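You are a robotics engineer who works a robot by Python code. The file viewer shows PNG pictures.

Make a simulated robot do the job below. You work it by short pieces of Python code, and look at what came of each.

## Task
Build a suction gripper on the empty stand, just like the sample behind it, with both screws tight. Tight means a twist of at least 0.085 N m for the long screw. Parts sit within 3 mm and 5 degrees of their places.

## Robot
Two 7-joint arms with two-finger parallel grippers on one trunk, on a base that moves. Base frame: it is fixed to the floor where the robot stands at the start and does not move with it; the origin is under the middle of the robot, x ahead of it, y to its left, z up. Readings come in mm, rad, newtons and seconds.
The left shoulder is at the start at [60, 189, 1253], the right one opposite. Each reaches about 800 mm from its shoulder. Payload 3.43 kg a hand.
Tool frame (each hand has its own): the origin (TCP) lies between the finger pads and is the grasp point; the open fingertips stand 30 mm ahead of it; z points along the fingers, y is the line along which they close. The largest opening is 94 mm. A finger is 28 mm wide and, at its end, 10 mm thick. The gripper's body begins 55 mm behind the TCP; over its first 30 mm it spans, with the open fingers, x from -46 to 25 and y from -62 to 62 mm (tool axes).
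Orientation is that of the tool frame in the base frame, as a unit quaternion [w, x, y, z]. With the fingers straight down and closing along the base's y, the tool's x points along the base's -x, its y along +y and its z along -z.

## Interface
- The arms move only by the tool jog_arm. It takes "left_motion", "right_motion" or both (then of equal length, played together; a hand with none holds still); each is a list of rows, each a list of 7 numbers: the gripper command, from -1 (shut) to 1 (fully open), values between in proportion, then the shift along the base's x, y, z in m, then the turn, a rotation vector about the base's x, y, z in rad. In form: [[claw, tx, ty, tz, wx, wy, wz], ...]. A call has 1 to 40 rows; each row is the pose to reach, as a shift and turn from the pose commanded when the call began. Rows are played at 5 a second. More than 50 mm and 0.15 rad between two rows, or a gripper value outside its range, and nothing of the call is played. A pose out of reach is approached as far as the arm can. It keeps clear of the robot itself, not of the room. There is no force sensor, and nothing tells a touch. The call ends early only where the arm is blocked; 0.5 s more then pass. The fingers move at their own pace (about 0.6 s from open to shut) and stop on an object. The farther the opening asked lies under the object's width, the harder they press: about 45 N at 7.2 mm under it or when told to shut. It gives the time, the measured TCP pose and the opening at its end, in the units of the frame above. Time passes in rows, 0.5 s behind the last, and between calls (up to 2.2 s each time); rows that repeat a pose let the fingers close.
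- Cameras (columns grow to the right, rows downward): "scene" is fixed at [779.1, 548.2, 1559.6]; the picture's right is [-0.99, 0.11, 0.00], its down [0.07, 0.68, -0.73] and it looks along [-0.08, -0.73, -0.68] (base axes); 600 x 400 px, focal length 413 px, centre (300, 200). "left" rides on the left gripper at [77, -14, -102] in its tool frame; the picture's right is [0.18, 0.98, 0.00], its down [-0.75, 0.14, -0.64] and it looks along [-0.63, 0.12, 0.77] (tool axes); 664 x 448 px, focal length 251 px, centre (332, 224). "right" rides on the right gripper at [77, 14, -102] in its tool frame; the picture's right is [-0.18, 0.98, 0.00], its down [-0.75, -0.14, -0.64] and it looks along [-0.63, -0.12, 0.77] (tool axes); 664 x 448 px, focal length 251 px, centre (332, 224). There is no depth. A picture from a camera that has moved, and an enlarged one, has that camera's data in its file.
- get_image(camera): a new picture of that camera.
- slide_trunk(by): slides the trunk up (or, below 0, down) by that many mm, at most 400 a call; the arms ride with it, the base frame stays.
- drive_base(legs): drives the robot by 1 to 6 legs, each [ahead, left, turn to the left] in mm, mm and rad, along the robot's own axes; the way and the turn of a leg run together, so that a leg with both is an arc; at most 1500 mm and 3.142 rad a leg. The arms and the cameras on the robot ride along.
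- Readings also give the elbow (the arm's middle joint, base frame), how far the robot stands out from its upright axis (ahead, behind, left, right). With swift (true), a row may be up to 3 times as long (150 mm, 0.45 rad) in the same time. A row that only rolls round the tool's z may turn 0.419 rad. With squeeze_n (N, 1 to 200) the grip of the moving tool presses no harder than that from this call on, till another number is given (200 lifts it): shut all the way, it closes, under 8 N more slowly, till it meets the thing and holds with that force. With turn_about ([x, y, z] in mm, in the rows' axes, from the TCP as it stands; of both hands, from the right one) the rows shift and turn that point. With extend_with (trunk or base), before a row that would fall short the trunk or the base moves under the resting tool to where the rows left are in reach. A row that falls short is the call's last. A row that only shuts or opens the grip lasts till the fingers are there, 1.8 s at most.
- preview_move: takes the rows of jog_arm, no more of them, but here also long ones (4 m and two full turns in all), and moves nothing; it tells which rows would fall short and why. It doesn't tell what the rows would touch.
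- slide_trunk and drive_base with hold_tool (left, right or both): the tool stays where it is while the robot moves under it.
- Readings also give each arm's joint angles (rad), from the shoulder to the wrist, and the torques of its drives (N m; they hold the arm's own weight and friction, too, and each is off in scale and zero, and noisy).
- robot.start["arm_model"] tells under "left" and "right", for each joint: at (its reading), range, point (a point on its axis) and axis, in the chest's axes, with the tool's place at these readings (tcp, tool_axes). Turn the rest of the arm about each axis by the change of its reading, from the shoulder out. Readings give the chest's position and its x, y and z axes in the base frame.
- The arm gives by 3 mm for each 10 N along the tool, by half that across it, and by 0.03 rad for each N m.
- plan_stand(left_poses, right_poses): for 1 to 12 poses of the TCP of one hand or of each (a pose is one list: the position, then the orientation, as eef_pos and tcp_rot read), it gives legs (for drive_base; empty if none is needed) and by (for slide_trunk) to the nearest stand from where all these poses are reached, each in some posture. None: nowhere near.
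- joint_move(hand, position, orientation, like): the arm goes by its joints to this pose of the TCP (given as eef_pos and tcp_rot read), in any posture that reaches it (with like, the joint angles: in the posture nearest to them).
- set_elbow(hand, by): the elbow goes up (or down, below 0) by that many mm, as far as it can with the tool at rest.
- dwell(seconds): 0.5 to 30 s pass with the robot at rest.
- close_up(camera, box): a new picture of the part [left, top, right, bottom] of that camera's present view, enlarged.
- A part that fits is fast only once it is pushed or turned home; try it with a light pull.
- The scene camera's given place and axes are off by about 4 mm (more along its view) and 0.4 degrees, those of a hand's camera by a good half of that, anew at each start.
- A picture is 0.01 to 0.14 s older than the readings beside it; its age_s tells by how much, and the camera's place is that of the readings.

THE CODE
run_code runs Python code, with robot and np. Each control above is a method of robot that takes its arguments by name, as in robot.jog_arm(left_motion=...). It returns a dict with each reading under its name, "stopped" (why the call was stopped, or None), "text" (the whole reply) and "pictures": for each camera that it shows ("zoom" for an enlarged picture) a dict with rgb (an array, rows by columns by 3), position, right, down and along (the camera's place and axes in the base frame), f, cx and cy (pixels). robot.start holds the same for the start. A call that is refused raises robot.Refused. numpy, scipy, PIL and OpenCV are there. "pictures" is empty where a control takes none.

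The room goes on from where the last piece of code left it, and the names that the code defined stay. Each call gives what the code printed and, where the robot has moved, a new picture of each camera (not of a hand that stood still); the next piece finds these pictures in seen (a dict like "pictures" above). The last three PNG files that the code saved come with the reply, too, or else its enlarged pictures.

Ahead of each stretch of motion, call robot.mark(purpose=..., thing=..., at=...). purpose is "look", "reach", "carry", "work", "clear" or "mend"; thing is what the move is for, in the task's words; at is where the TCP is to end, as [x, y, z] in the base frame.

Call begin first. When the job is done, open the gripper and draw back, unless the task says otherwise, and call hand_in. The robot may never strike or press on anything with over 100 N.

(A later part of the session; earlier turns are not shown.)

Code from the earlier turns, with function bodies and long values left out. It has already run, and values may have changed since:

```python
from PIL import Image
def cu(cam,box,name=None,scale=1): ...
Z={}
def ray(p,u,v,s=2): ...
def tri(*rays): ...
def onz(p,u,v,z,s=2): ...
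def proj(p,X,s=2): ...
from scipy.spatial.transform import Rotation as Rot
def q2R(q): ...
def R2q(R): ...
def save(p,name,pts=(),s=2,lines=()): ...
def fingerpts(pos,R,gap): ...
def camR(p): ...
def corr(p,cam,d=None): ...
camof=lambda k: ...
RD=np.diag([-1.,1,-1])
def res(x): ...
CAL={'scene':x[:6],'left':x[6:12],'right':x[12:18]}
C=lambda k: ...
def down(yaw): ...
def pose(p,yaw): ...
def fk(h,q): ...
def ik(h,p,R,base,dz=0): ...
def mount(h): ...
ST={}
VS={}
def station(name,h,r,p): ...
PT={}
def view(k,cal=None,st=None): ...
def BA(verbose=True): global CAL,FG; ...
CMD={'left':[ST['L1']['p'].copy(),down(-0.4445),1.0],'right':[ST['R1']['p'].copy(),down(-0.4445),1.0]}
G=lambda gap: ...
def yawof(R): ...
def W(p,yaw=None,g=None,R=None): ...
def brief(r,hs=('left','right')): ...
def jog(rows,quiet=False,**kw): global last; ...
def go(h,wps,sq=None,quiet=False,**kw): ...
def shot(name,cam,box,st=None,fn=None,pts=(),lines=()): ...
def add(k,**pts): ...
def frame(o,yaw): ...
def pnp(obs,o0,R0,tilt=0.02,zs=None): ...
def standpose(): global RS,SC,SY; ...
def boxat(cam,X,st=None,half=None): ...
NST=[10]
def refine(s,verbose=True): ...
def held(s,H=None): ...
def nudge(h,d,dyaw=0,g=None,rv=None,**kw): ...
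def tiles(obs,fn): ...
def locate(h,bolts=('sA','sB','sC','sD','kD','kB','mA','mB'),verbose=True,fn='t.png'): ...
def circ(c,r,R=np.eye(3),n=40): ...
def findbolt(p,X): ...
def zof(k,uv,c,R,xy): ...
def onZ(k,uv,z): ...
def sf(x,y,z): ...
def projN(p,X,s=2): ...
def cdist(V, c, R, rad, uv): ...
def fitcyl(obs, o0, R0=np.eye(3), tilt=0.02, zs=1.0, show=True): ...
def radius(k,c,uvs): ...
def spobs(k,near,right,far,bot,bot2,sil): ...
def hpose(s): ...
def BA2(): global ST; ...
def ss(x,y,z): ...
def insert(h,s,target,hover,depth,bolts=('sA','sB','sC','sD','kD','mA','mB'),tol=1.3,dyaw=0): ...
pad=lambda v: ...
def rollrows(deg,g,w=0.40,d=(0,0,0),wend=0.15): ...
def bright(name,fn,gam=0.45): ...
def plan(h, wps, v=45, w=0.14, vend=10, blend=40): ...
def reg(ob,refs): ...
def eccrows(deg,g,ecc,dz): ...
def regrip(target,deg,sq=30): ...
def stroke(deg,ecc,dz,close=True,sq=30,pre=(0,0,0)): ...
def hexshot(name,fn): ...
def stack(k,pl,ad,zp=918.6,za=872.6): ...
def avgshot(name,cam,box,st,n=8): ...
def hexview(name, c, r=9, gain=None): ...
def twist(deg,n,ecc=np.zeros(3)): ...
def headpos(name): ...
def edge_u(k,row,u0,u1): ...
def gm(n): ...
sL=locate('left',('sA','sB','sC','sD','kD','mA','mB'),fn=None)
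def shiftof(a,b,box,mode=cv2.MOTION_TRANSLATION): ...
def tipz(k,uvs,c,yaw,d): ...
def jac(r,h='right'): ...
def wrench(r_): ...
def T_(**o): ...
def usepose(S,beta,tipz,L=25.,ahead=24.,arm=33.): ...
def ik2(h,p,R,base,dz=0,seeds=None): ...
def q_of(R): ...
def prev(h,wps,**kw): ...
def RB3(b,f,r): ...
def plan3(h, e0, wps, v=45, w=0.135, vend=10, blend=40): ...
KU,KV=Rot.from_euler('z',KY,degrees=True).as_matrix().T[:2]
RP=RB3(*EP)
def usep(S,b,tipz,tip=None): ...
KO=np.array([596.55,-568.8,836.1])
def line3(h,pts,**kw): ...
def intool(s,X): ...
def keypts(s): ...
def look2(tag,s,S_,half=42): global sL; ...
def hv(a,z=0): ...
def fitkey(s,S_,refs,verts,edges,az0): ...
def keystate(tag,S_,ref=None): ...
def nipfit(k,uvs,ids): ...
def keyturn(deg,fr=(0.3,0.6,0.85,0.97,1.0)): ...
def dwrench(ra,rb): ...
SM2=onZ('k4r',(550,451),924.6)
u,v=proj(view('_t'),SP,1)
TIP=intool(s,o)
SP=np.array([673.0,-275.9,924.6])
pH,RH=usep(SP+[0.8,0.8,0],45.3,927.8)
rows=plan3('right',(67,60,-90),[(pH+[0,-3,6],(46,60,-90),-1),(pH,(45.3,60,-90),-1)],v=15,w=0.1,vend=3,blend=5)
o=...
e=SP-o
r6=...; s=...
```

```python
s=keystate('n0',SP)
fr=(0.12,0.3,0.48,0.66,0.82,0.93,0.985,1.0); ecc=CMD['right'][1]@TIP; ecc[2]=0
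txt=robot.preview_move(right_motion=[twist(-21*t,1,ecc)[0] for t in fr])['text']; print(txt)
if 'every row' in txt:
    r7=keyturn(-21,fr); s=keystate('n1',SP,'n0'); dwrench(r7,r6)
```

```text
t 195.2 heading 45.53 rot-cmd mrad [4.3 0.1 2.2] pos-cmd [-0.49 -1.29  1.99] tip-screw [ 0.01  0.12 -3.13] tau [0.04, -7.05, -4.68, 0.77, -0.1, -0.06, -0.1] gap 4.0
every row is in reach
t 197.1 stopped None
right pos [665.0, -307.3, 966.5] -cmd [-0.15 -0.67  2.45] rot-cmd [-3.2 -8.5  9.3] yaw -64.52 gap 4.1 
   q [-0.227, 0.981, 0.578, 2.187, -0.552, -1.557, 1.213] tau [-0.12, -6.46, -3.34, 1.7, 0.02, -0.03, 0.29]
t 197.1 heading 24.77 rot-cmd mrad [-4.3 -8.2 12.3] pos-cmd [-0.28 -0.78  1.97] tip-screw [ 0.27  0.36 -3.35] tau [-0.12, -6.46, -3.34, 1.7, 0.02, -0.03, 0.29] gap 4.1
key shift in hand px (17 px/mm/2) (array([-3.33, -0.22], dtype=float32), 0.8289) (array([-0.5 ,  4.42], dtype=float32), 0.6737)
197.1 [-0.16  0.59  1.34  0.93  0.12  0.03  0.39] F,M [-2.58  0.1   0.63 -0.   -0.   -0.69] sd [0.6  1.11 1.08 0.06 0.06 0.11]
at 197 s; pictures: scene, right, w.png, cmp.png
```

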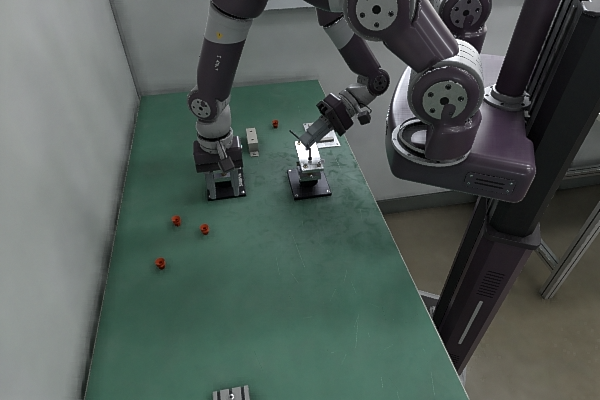

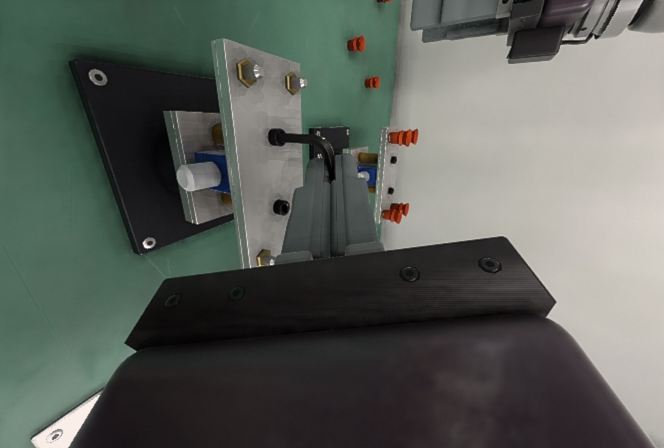

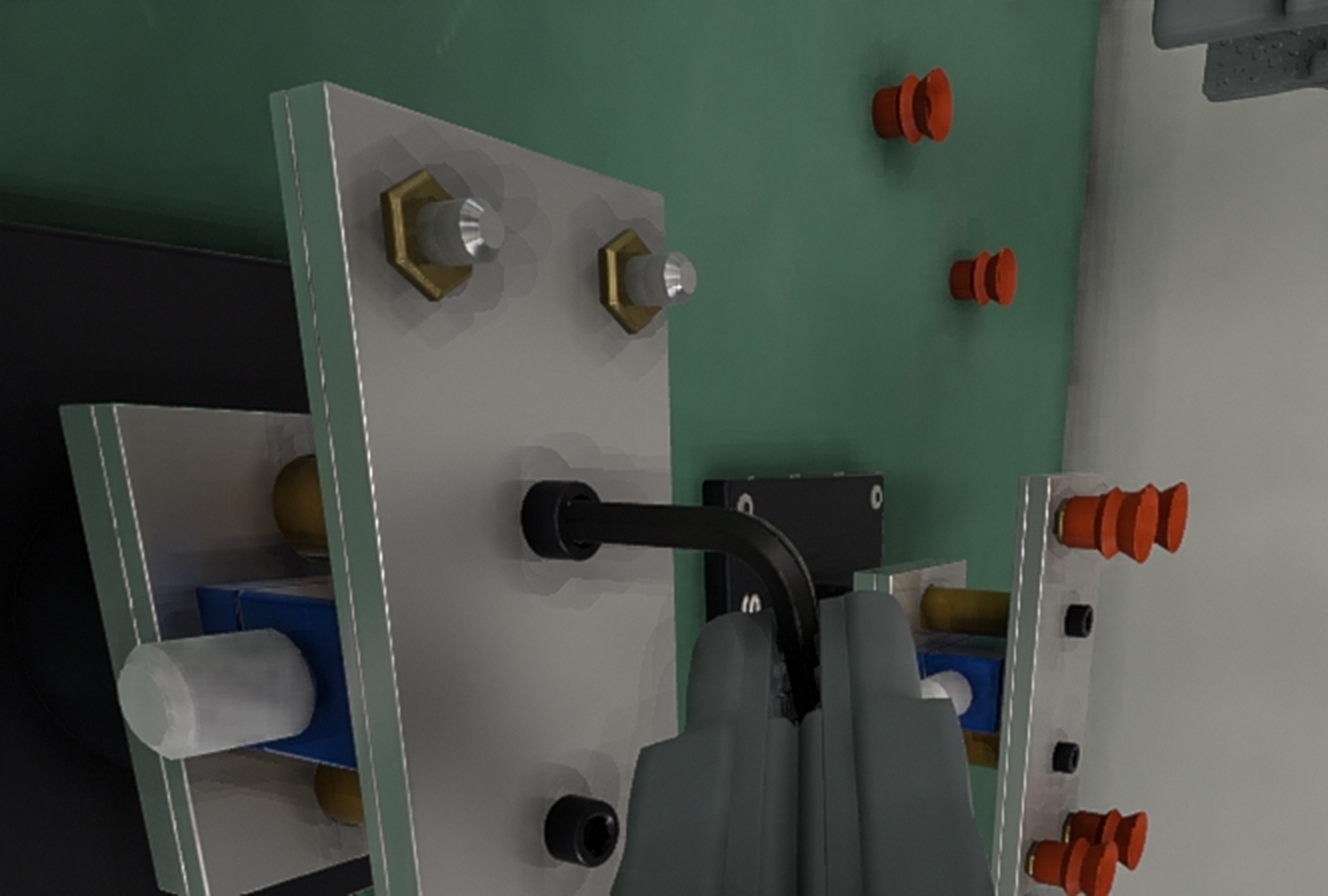

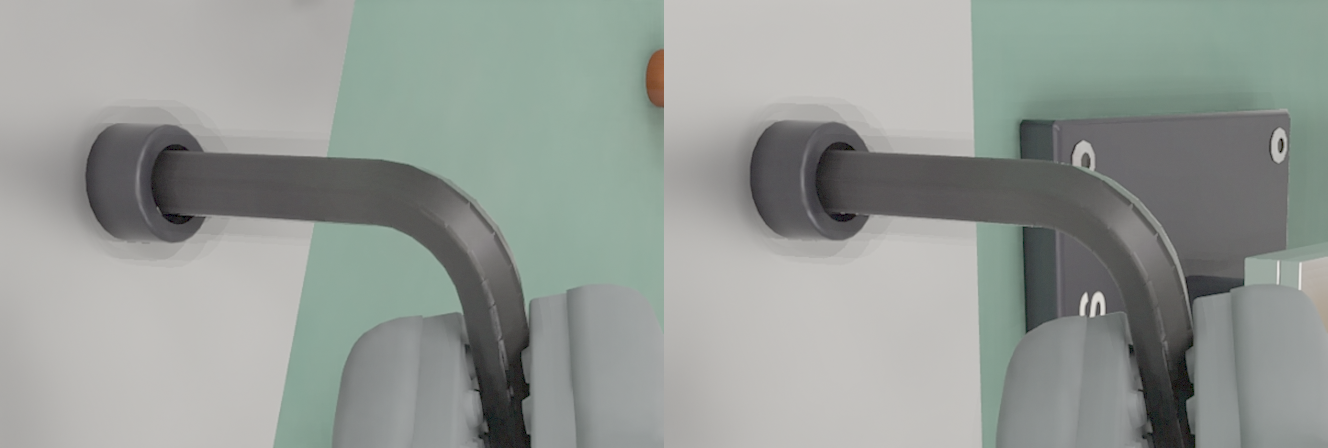

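```python
ecc=CMD['right'][1]@TIP; ecc[2]=0
rows=[twist(5*t,1,ecc)[0] for t in (0.5,0.9,1.0)]
rows+=[rows[-1][:3]+[z/1000]+rows[-1][4:] for z in (1.5,4,7,10,12.5)]
robot.mark(purpose='carry',thing='hex key',at=(CMD['right'][0]+[2,0,12.5]).round(1).tolist())
r=jog({'right':rows})
s=locate('right',('sA','sB','sC','sD','mA','mB'),fn=None); look2('k7',s,SP)
Image.fromarray(hexview('k7r',SP,gain=70)).resize((720,720)).save('hx.png')
```

```text
t 199.0 stopped None
right pos [669.8, -307.0, 977.2] -cmd [1.84 0.24 0.65] rot-cmd [-0.5  0.1 -1.5] yaw -60.74 gap 4.0 
   q [-0.168, 0.934, 0.541, 2.204, -0.667, -1.454, 1.196] tau [0.28, -7.96, -5.22, 1.54, -0.38, -1.03, 0.0]
R102 TCP [ 668.53 -308.    976.57] (vs readings [-0.96 -0.29 -1.33] [-0.2  0.1  0.5] ) yaw -60.68 tilt [755.2 423.5] -cmd [ 0.56 -0.76  0.02] {'sA': [0.05, -0.05], 'sB': [-0.07, 0.05]}
tip [ 674.14 -275.45  931.85] tip-screw [1.14 0.45 7.25] axis [  -1.79   -0.66 1000.11]
at 199 s; pictures: scene, right, r.png, l.png, hx.png
```

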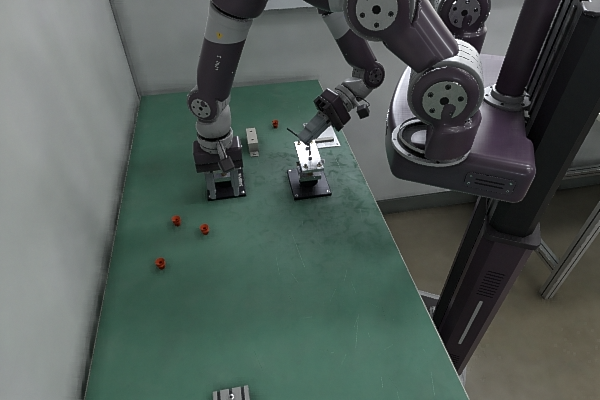

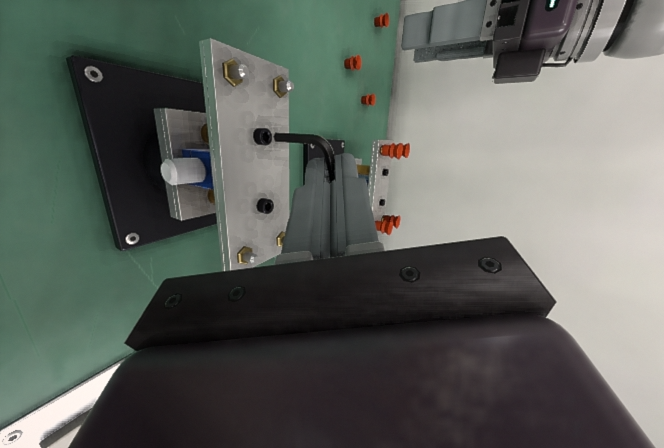

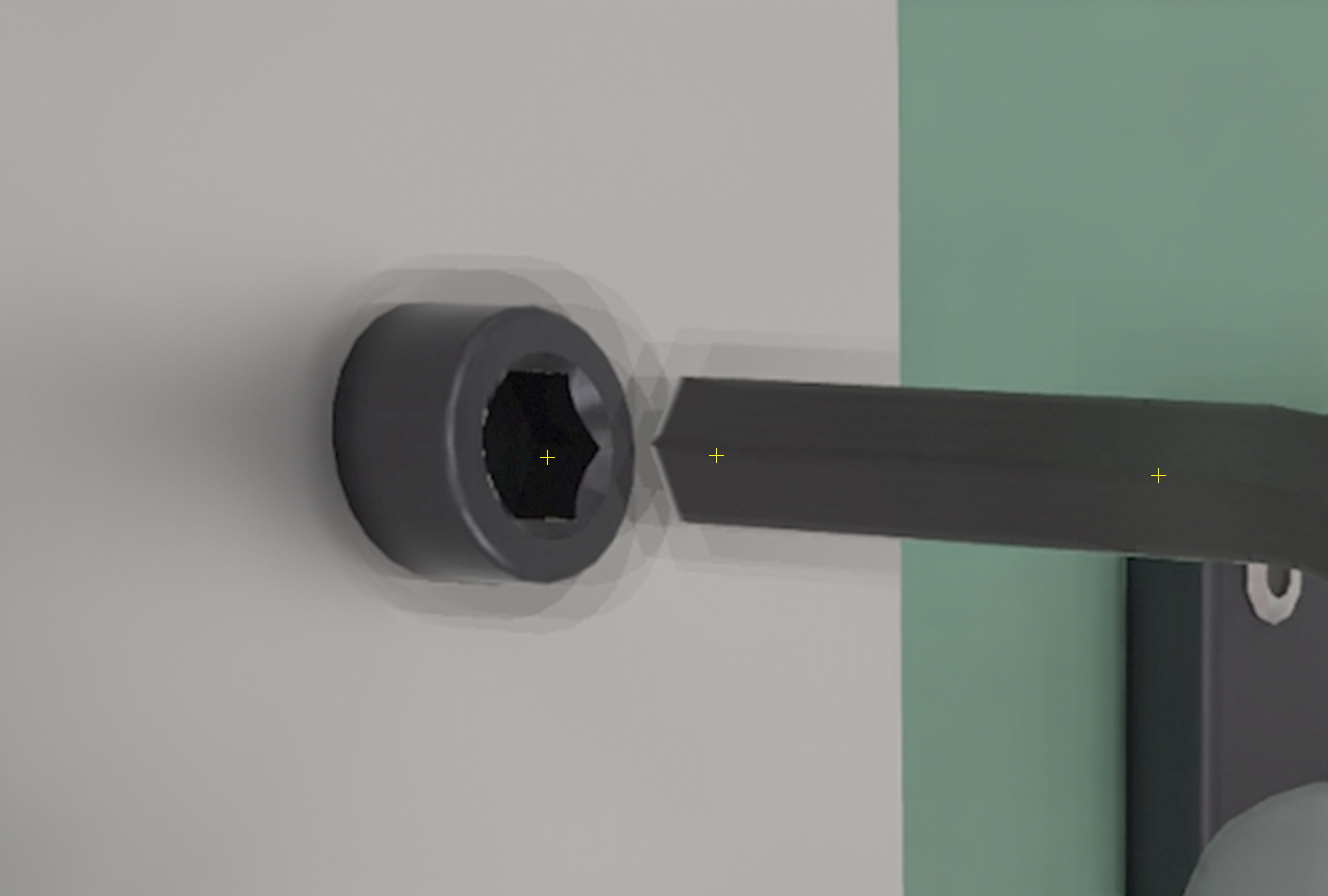

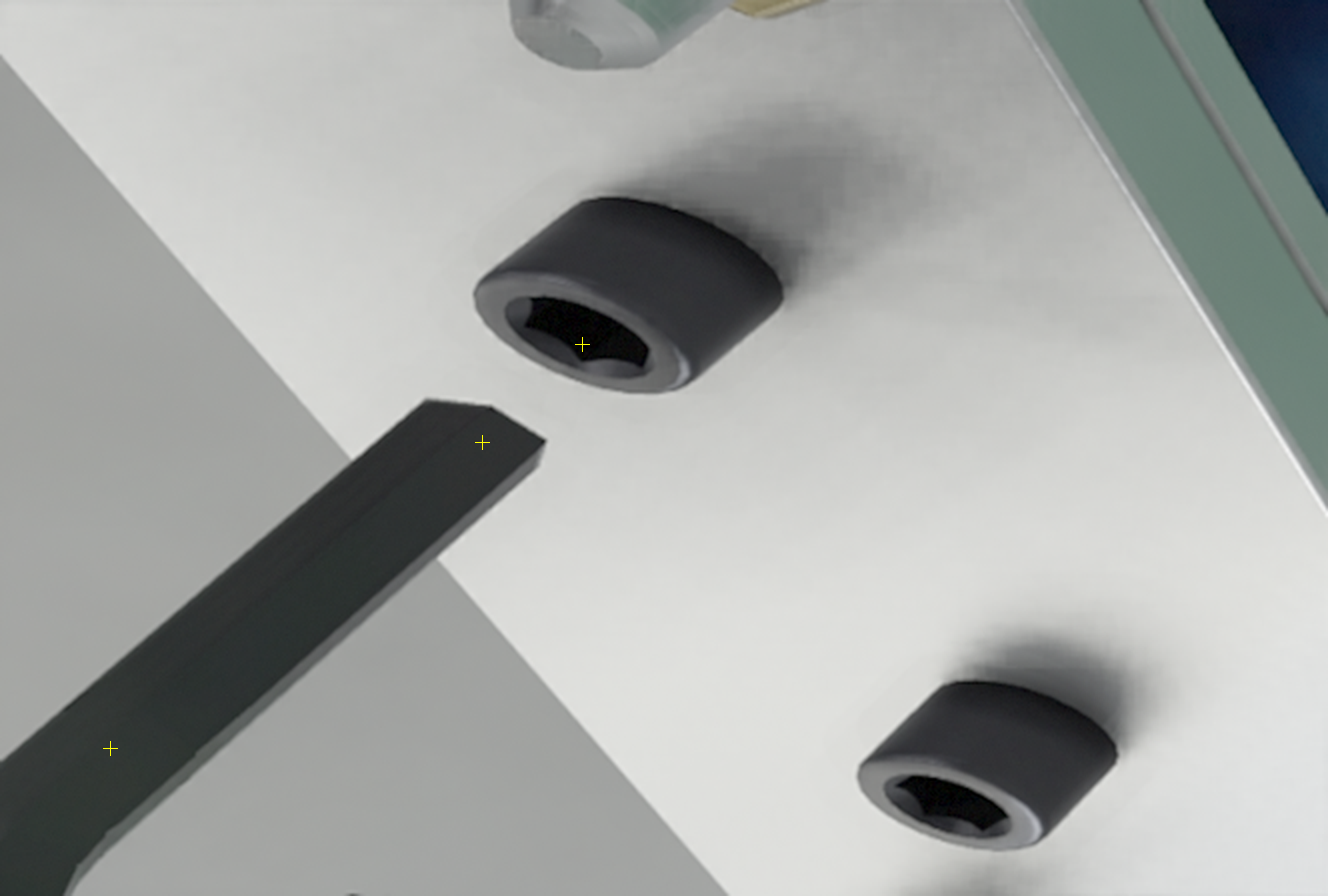

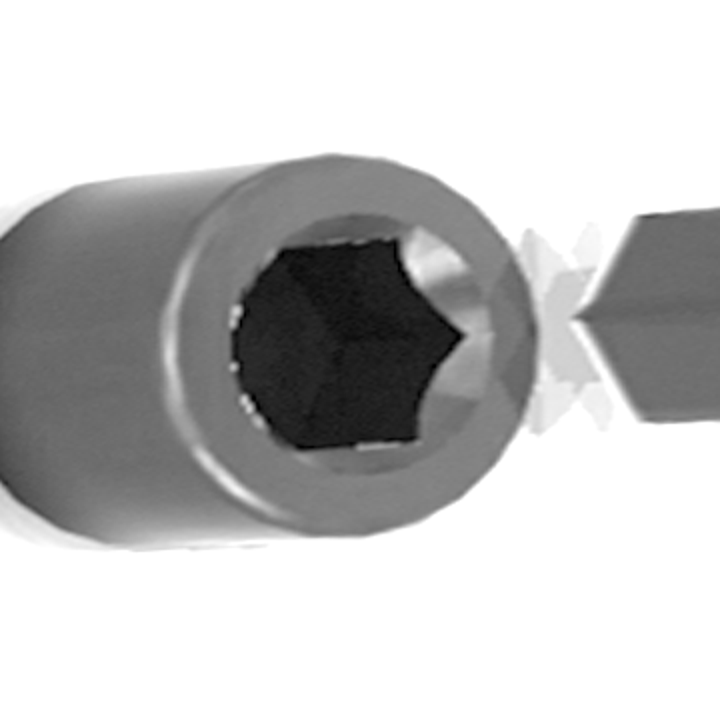

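```python
SP2=onZ('k7r',(545,447),924.6)
o=fitkey(s,SP2,{'k7r':(545,447),'k7l':(577,335)},[('k7r',90,(685,377)),('k7r',150,(652,443)),('k7r',210,(685,521)),('k7l',90,(427,399)),('k7l',30,(491,406)),('k7l',330,(546,440)),('k7l',270,(538,465))],[('k7r',90,(1250,404)),('k7r',210,(1120,553)),('k7l',90,(20,748)),('k7l',270,(110,828))],29.3)
print('tip in tool',intool(s,o))
S=ST[s]; E0=S['p']+S['R']@np.array([25.2-92,0,25.0]); C0=S['p']+S['R']@np.array([25.2,0,25.0])
shot('k7w','left',[0,215,200,350],sL,'a.png',pts=[E0,C0,o])
shot('k7s','scene',[270,105,350,159],None,'b.png',pts=[E0,C0,o])
shot('k7n','right',[170,30,470,280],s,'c.png')
```

```text
{'k7r': array([-0.,  0.]), 'k7l': array([-0.5,  5. ])}
tip-screw [1.16 0.17 7.07] vs model [-0.13  0.08 -0.18] axis mrad 9.6 -12.5 daz 0.7 res [-0. -3.  2.  0. -5. -0. -0. -1.  1.  1.  1.  3. -0.  4. -1.  1. 10. -9.]
tip in tool [ 25.79 -28.49  40.43]
at 199 s; pictures: a.png, b.png, c.png
```

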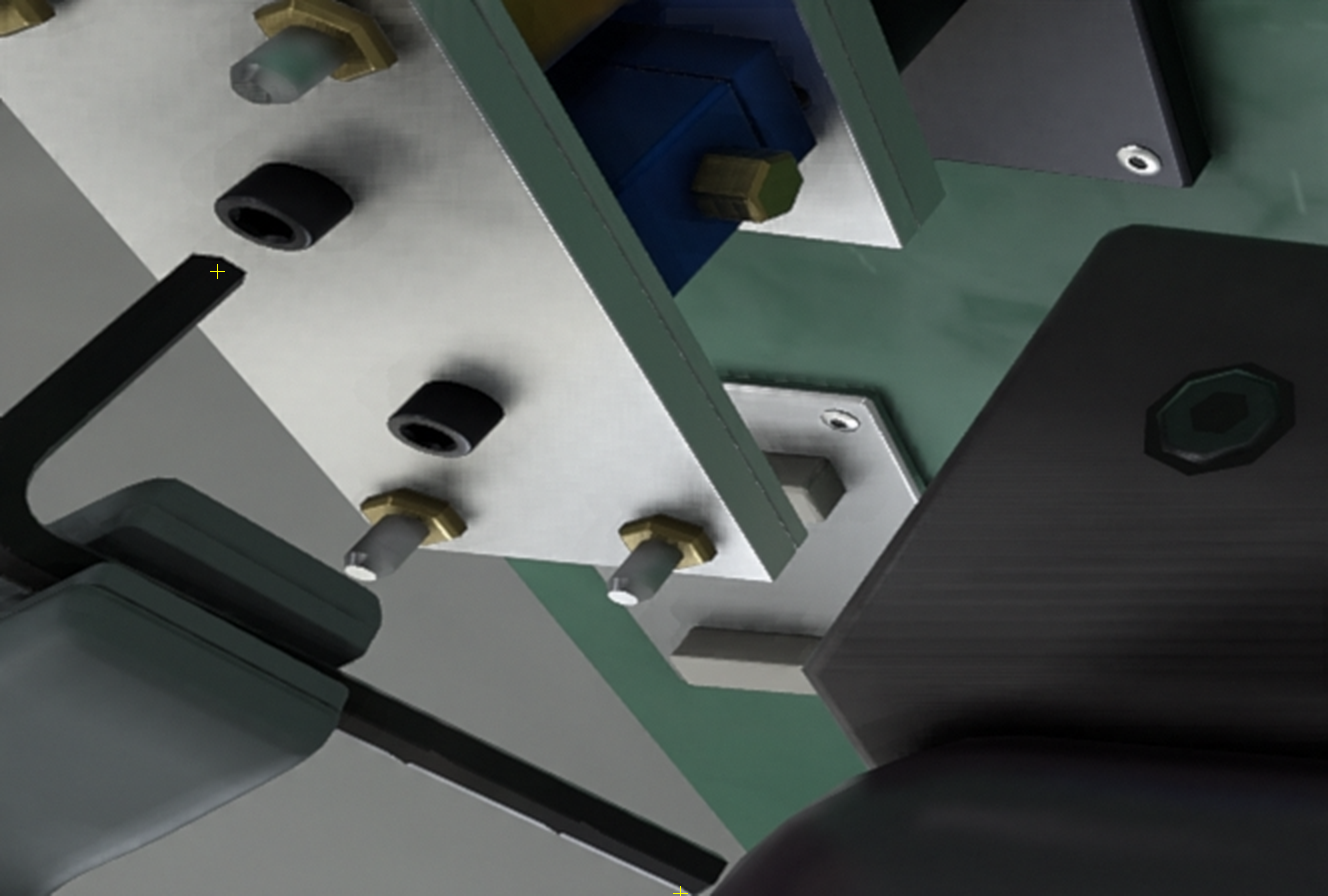

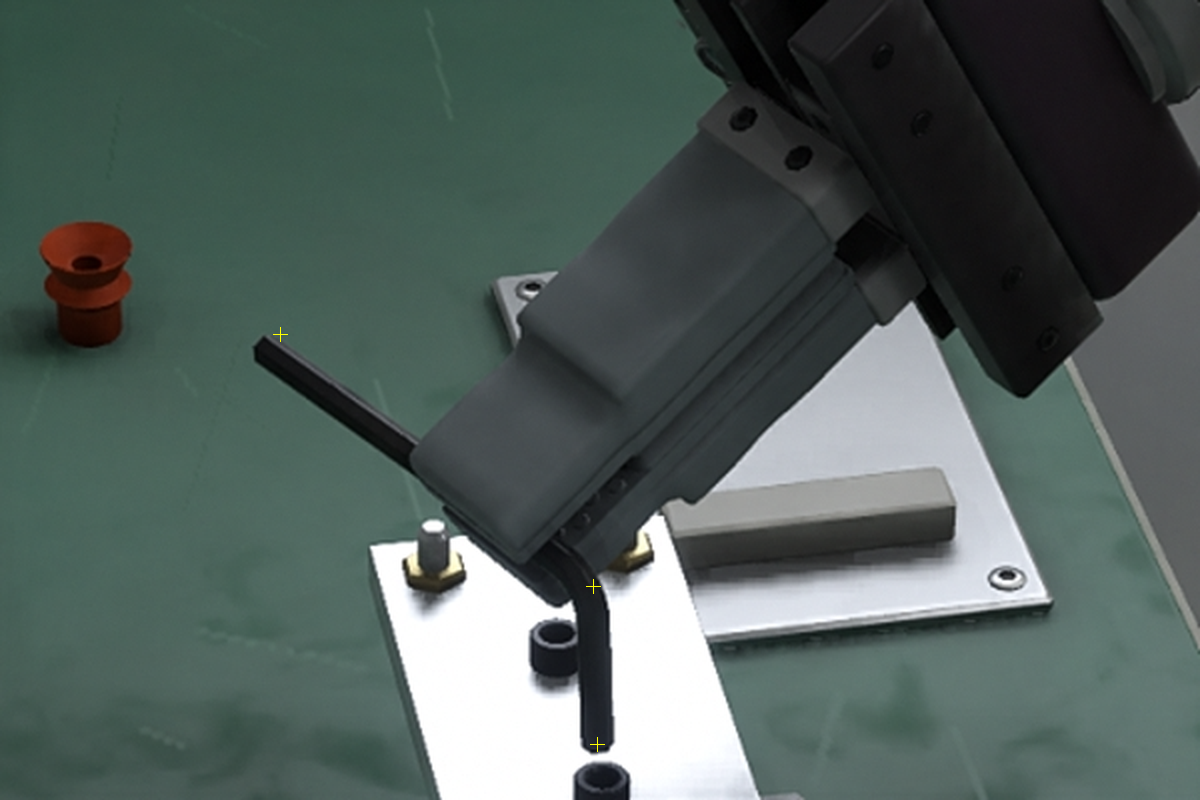

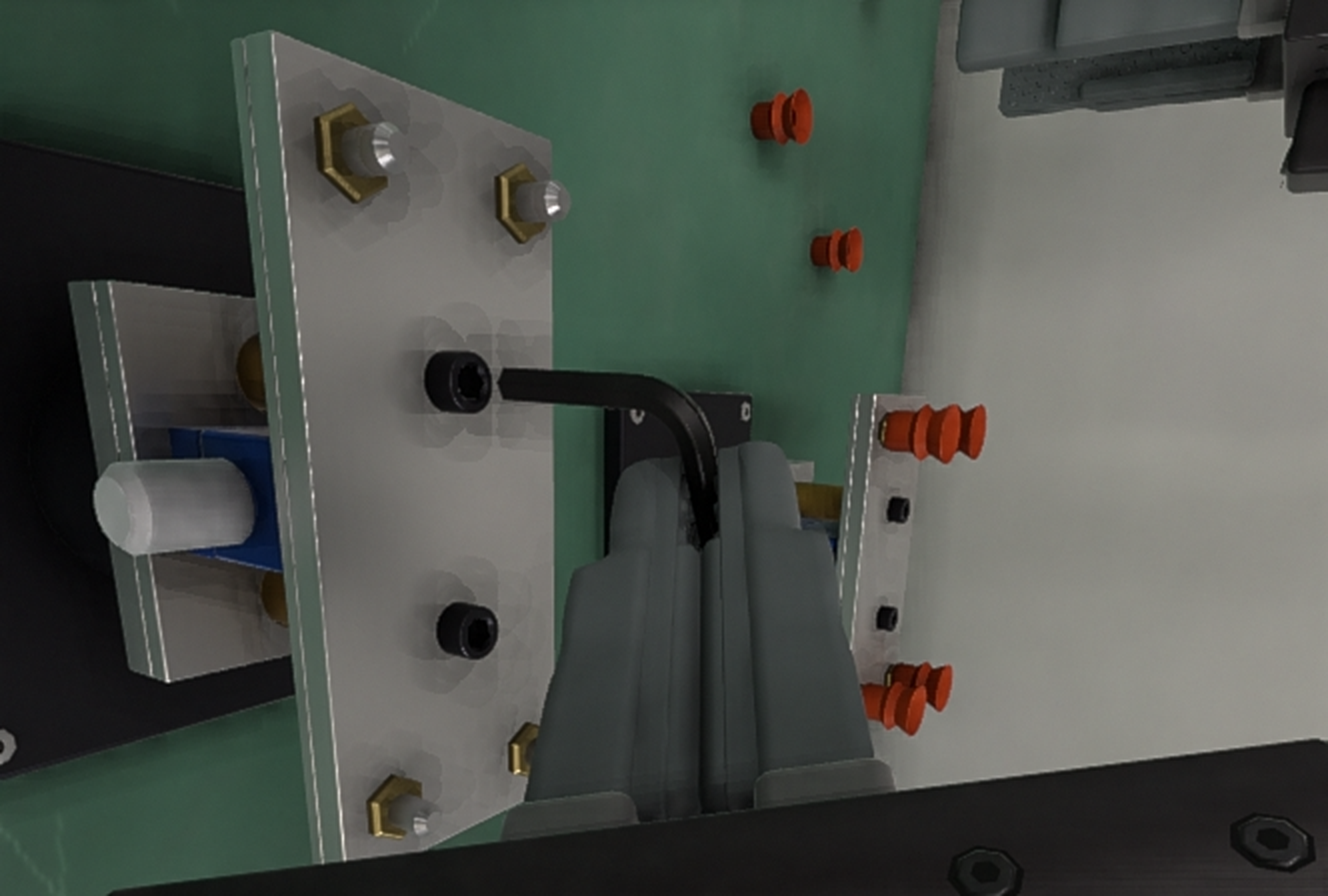

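```python
t_,th_=nipfit('k7n',[(393,149),(563,201),(428,826)],[(-1,1),(1,1),(-1,-1)])
for nm,k,uv in (('wall','scene',None),): pass
print('bench far edge',[onz(corr(seen['scene'],'scene',CAL['scene']),*uv,820.5) for uv in ((2*100,2*330),(2*125,2*180))])
RPL=RP@Rot.from_euler('y',-3.1,degrees=True).as_matrix(); CK=np.array([25.3,0,23.9]); PPL=KO-RPL@CK
e=Rot.from_matrix(RPL@RD.T).as_euler('ZYZ',degrees=True); print(e)
EPL=(e[0]-180,e[1],e[2]+180) if e[0]>90 else (e[0]+180,e[1],e[2]+180); EPL=(EPL[0],EPL[1],(EPL[2]+180)%360-180); print(EPL,np.abs(RB3(*EPL)-RPL).max(),PPL)
p0=CMD['right'][0]
rowsR=plan3('right',(29.3,60,-90),[(p0+[0,-4,22],(31,59.5,-87),-1),([655,-375,1003],(36,54,-50),-1),([630,-432,988],(30,46,0),-1),([603,-490,950],(20,39,45),-1),(PPL+[0,0,40],EPL,-1),(PPL+[0,0,5],EPL,-1)],vend=6,blend=30)
rowsL=plan('left',[W([925,-145,935],-20,G(32)),W([940.15,-143.5,878],3,G(30))],v=12,w=0.1,vend=6)
print(len(rowsR),len(rowsL)); n=max(len(rowsR),len(rowsL))
print(robot.preview_move(right_motion=rowsR+[rowsR[-1]]*(n-len(rowsR)),left_motion=rowsL+[rowsL[-1]]*(n-len(rowsL)))['text'])
```

```text
stack centre [-0.67  0.45] yaw -1.25 res [[-0.3, 0.05], [0.47, 0.46], [-0.17, -0.51]]
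bench far edge [array([1129.1 ,   93.37,  820.5 ]), array([1173.34, -365.77,  820.5 ])]
[-168.97   30.14  -95.35]
(np.float64(11.03195581619687), np.float64(30.144902457174872), np.float64(84.64887481445464)) 3.3306690738754696e-16 [ 581.95 -545.98  857.95]
25 18
every row is in reach
at 199 s; pictures: scene
```

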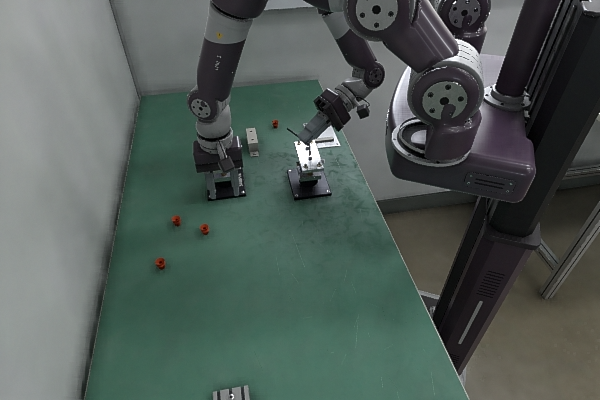

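```python
robot.mark(purpose='carry',thing='hex key',at=PPL.round(1).tolist())
r=jog({'right':rowsR,'left':rowsL})
s=locate('right',('kA','kB','kC','kD'),fn=None); S=ST[s]
Rk=S['R']@Rot.from_euler('y',3.1,degrees=True).as_matrix(); c=S['p']+S['R']@CK
print('corner-KO',c-KO,'long end',c-92*Rk[:,0]-(KO+92*KV),'tip',S['p']+S['R']@TIP-(KO+33*KU))
shot('kr1',"right",[250,90,410,198],s,'a.png',pts=[c,S['p']+S['R']@TIP,KO,KO+33*KU])
shot('kr1s','scene',[295,115,350,152],None,'b.png',pts=[c,c-92*Rk[:,0],KO+92*KV])
NST[0]+=1; sB='L%d'%NST[0]; shot('cB0','left',[262,90,402,184],sB,'c.png',pts=[PT['cupB']],lines=[circ(np.r_[PT['cupB'][:2],842],10),circ(np.r_[PT['cupB'][:2],820.5],7)])
```

```text
t 205.0 stopped None
right pos [581.2, -546.0, 863.9] -cmd [-0.75 -0.02  0.95] rot-cmd [ 4.1  1.7 -1.3] yaw 94.64 gap 4.0 
   q [0.557, 0.787, 0.901, 1.599, -0.99, -0.592, -1.716] tau [0.35, -7.92, -6.59, -0.04, -0.05, -0.67, -0.02]
left pos [938.3, -143.3, 878.2] -cmd [-1.85  0.2   0.2 ] rot-cmd [-0.1  2.  -2.4] yaw 2.86 gap 30.4 
   q [0.136, 1.143, 0.276, 1.262, 0.0, 0.464, 0.36] tau [0.09, -23.58, -12.15, -2.06, -0.01, -0.01, 0.0]
R104 TCP [ 582.   -546.5   863.12] (vs readings [ 0.78 -0.89 -0.84] [-0.  -0.   0.4] ) yaw 94.68 tilt [491.2  99.3] -cmd [ 0.05 -0.52  0.17] {'kA': [-0.07, -0.12], 'kC': [0.05, 0.07]}
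corner-KO [-0.01 -0.44  5.05] long end [ 0.04 -0.43  5.44] tip [-0.3   0.06  4.86]
at 205 s; pictures: scene, right, left, a.png, b.png, c.png
```

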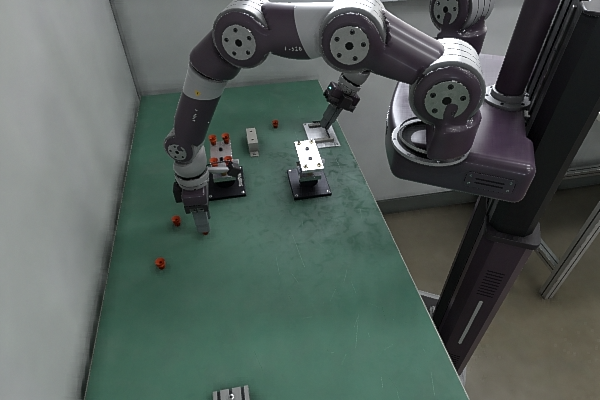

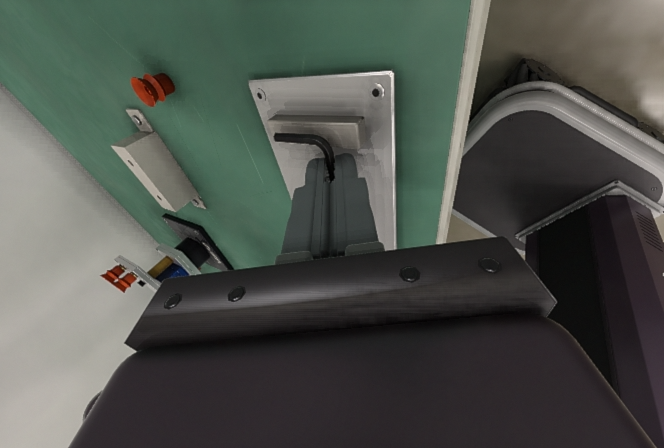

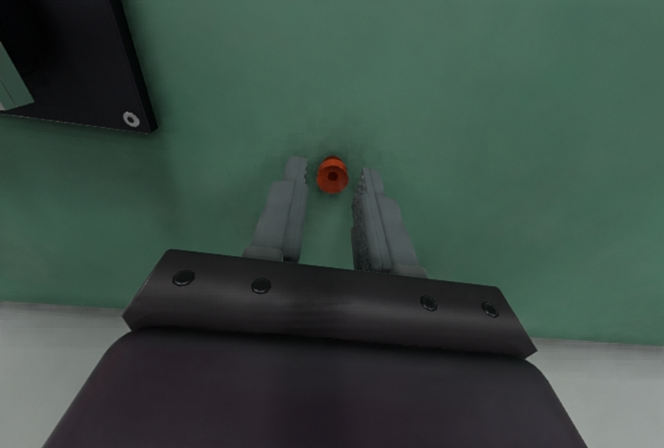

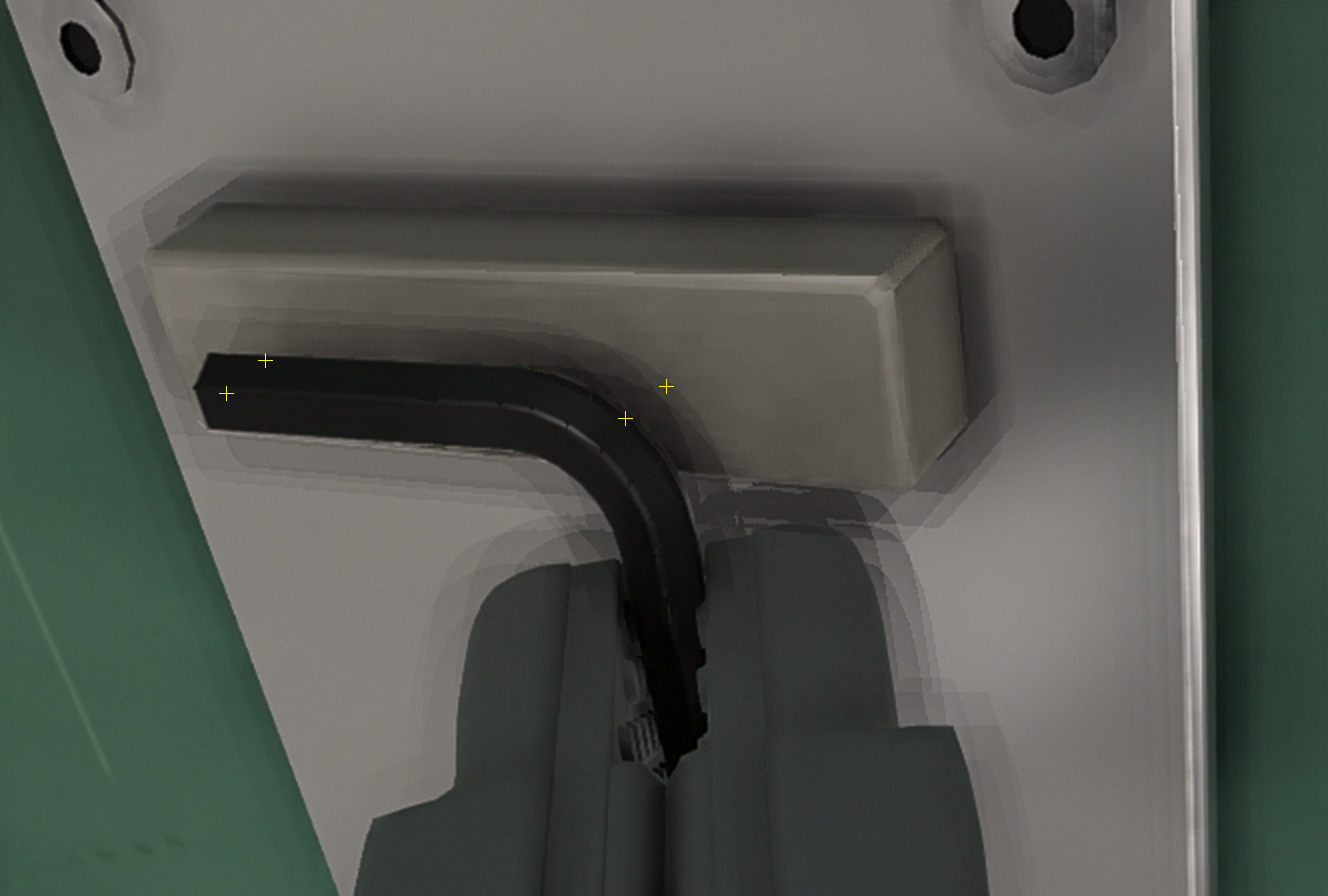

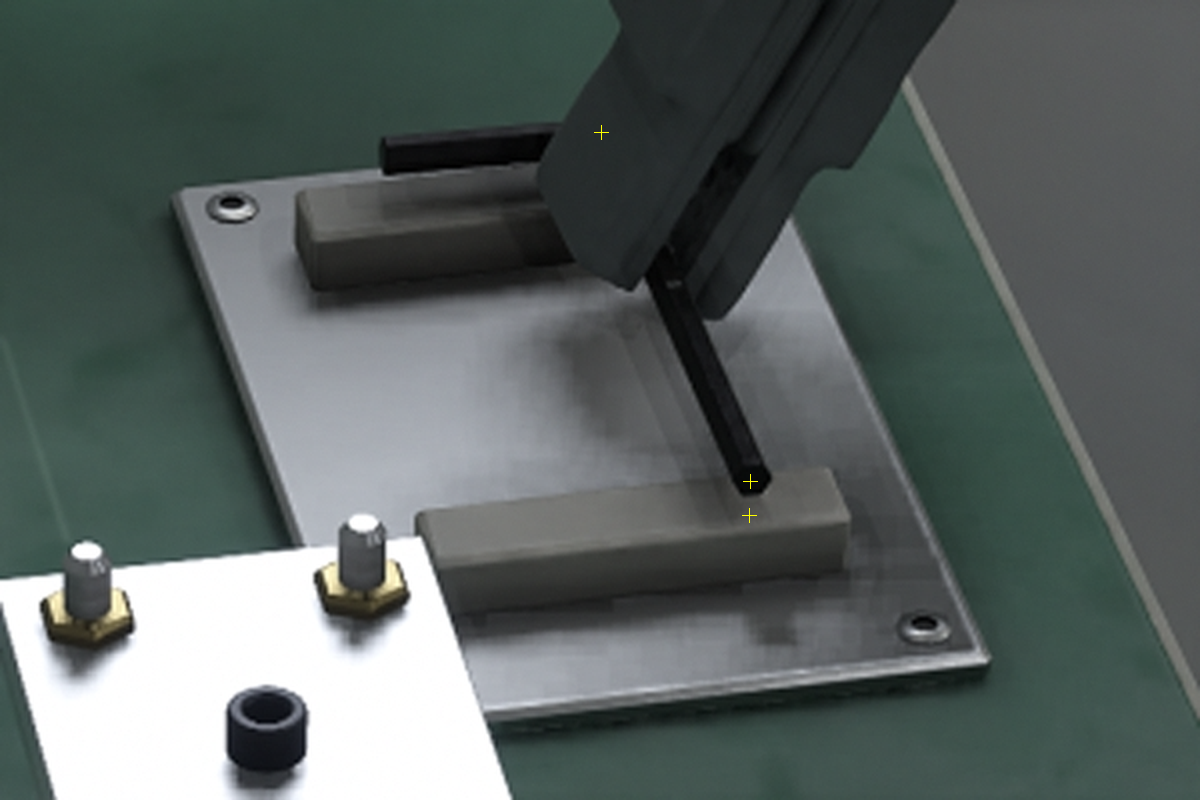

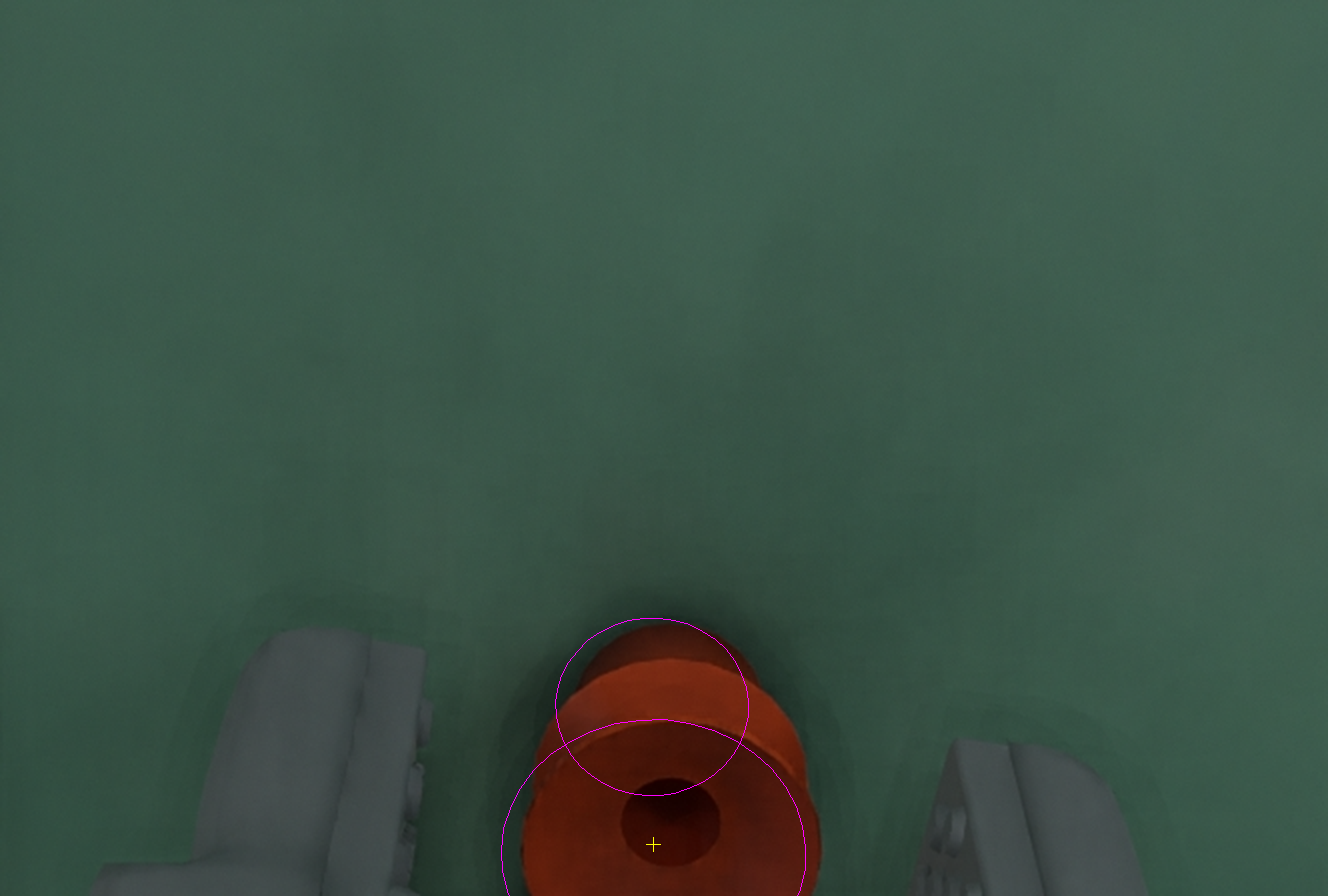

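```python
shot('cD0','right',[112,64,192,118],s,'a.png')
r=nudge('right',np.array([0,0.4,-5.1]),v=2.5,vend=1.2,quiet=True)
robot.mark(purpose='clear',thing='hex key',at=(CMD['right'][0]-14*RPL[:,2]).round(1).tolist())
zz=-RPL[:,2]/1000
rows=[[G(8.5),0,0,0,0,0,0],[G(8.5),*(zz*1.5),0,0,0],[G(9),*(zz*5),0,0,0],[G(10),*(zz*10),0,0,0],[G(12),*(zz*14),0,0,0]]
r=jog({'right':[[float(x) for x in row] for row in rows]})
s=locate('right',('kA','kB','kC','kD'),fn=None); sD1=s
shot('kr2',"right",[250,70,410,178],s,'b.png',pts=[KO,KO+33*KU,KO+26*KV])
NST[0]+=1; sB='L%d'%NST[0]; shot('cB0','left',[287,143,377,204],sB,'c.png')
```

```text
t 208.4 stopped None
right pos [573.7, -546.5, 869.6] -cmd [-1.35  0.43 -0.36] rot-cmd [-0.8  2.7  0.4] yaw 94.89 gap 12.3 
   q [0.581, 0.789, 0.862, 1.658, -0.981, -0.602, -1.758] tau [0.11, -8.1, -6.42, -0.2, -0.12, -0.63, -0.02]
R106 TCP [ 574.27 -546.94  869.83] (vs readings [ 0.77 -0.1  -0.3 ] [ 0.  -0.   0.4] ) yaw 94.9 tilt [490.3  96.1] -cmd [-0.78 -0.02 -0.13] {'kA': [-0.06, -0.08], 'kC': [0.05, 0.06]}
at 208 s; pictures: scene, right, a.png, b.png, c.png
```

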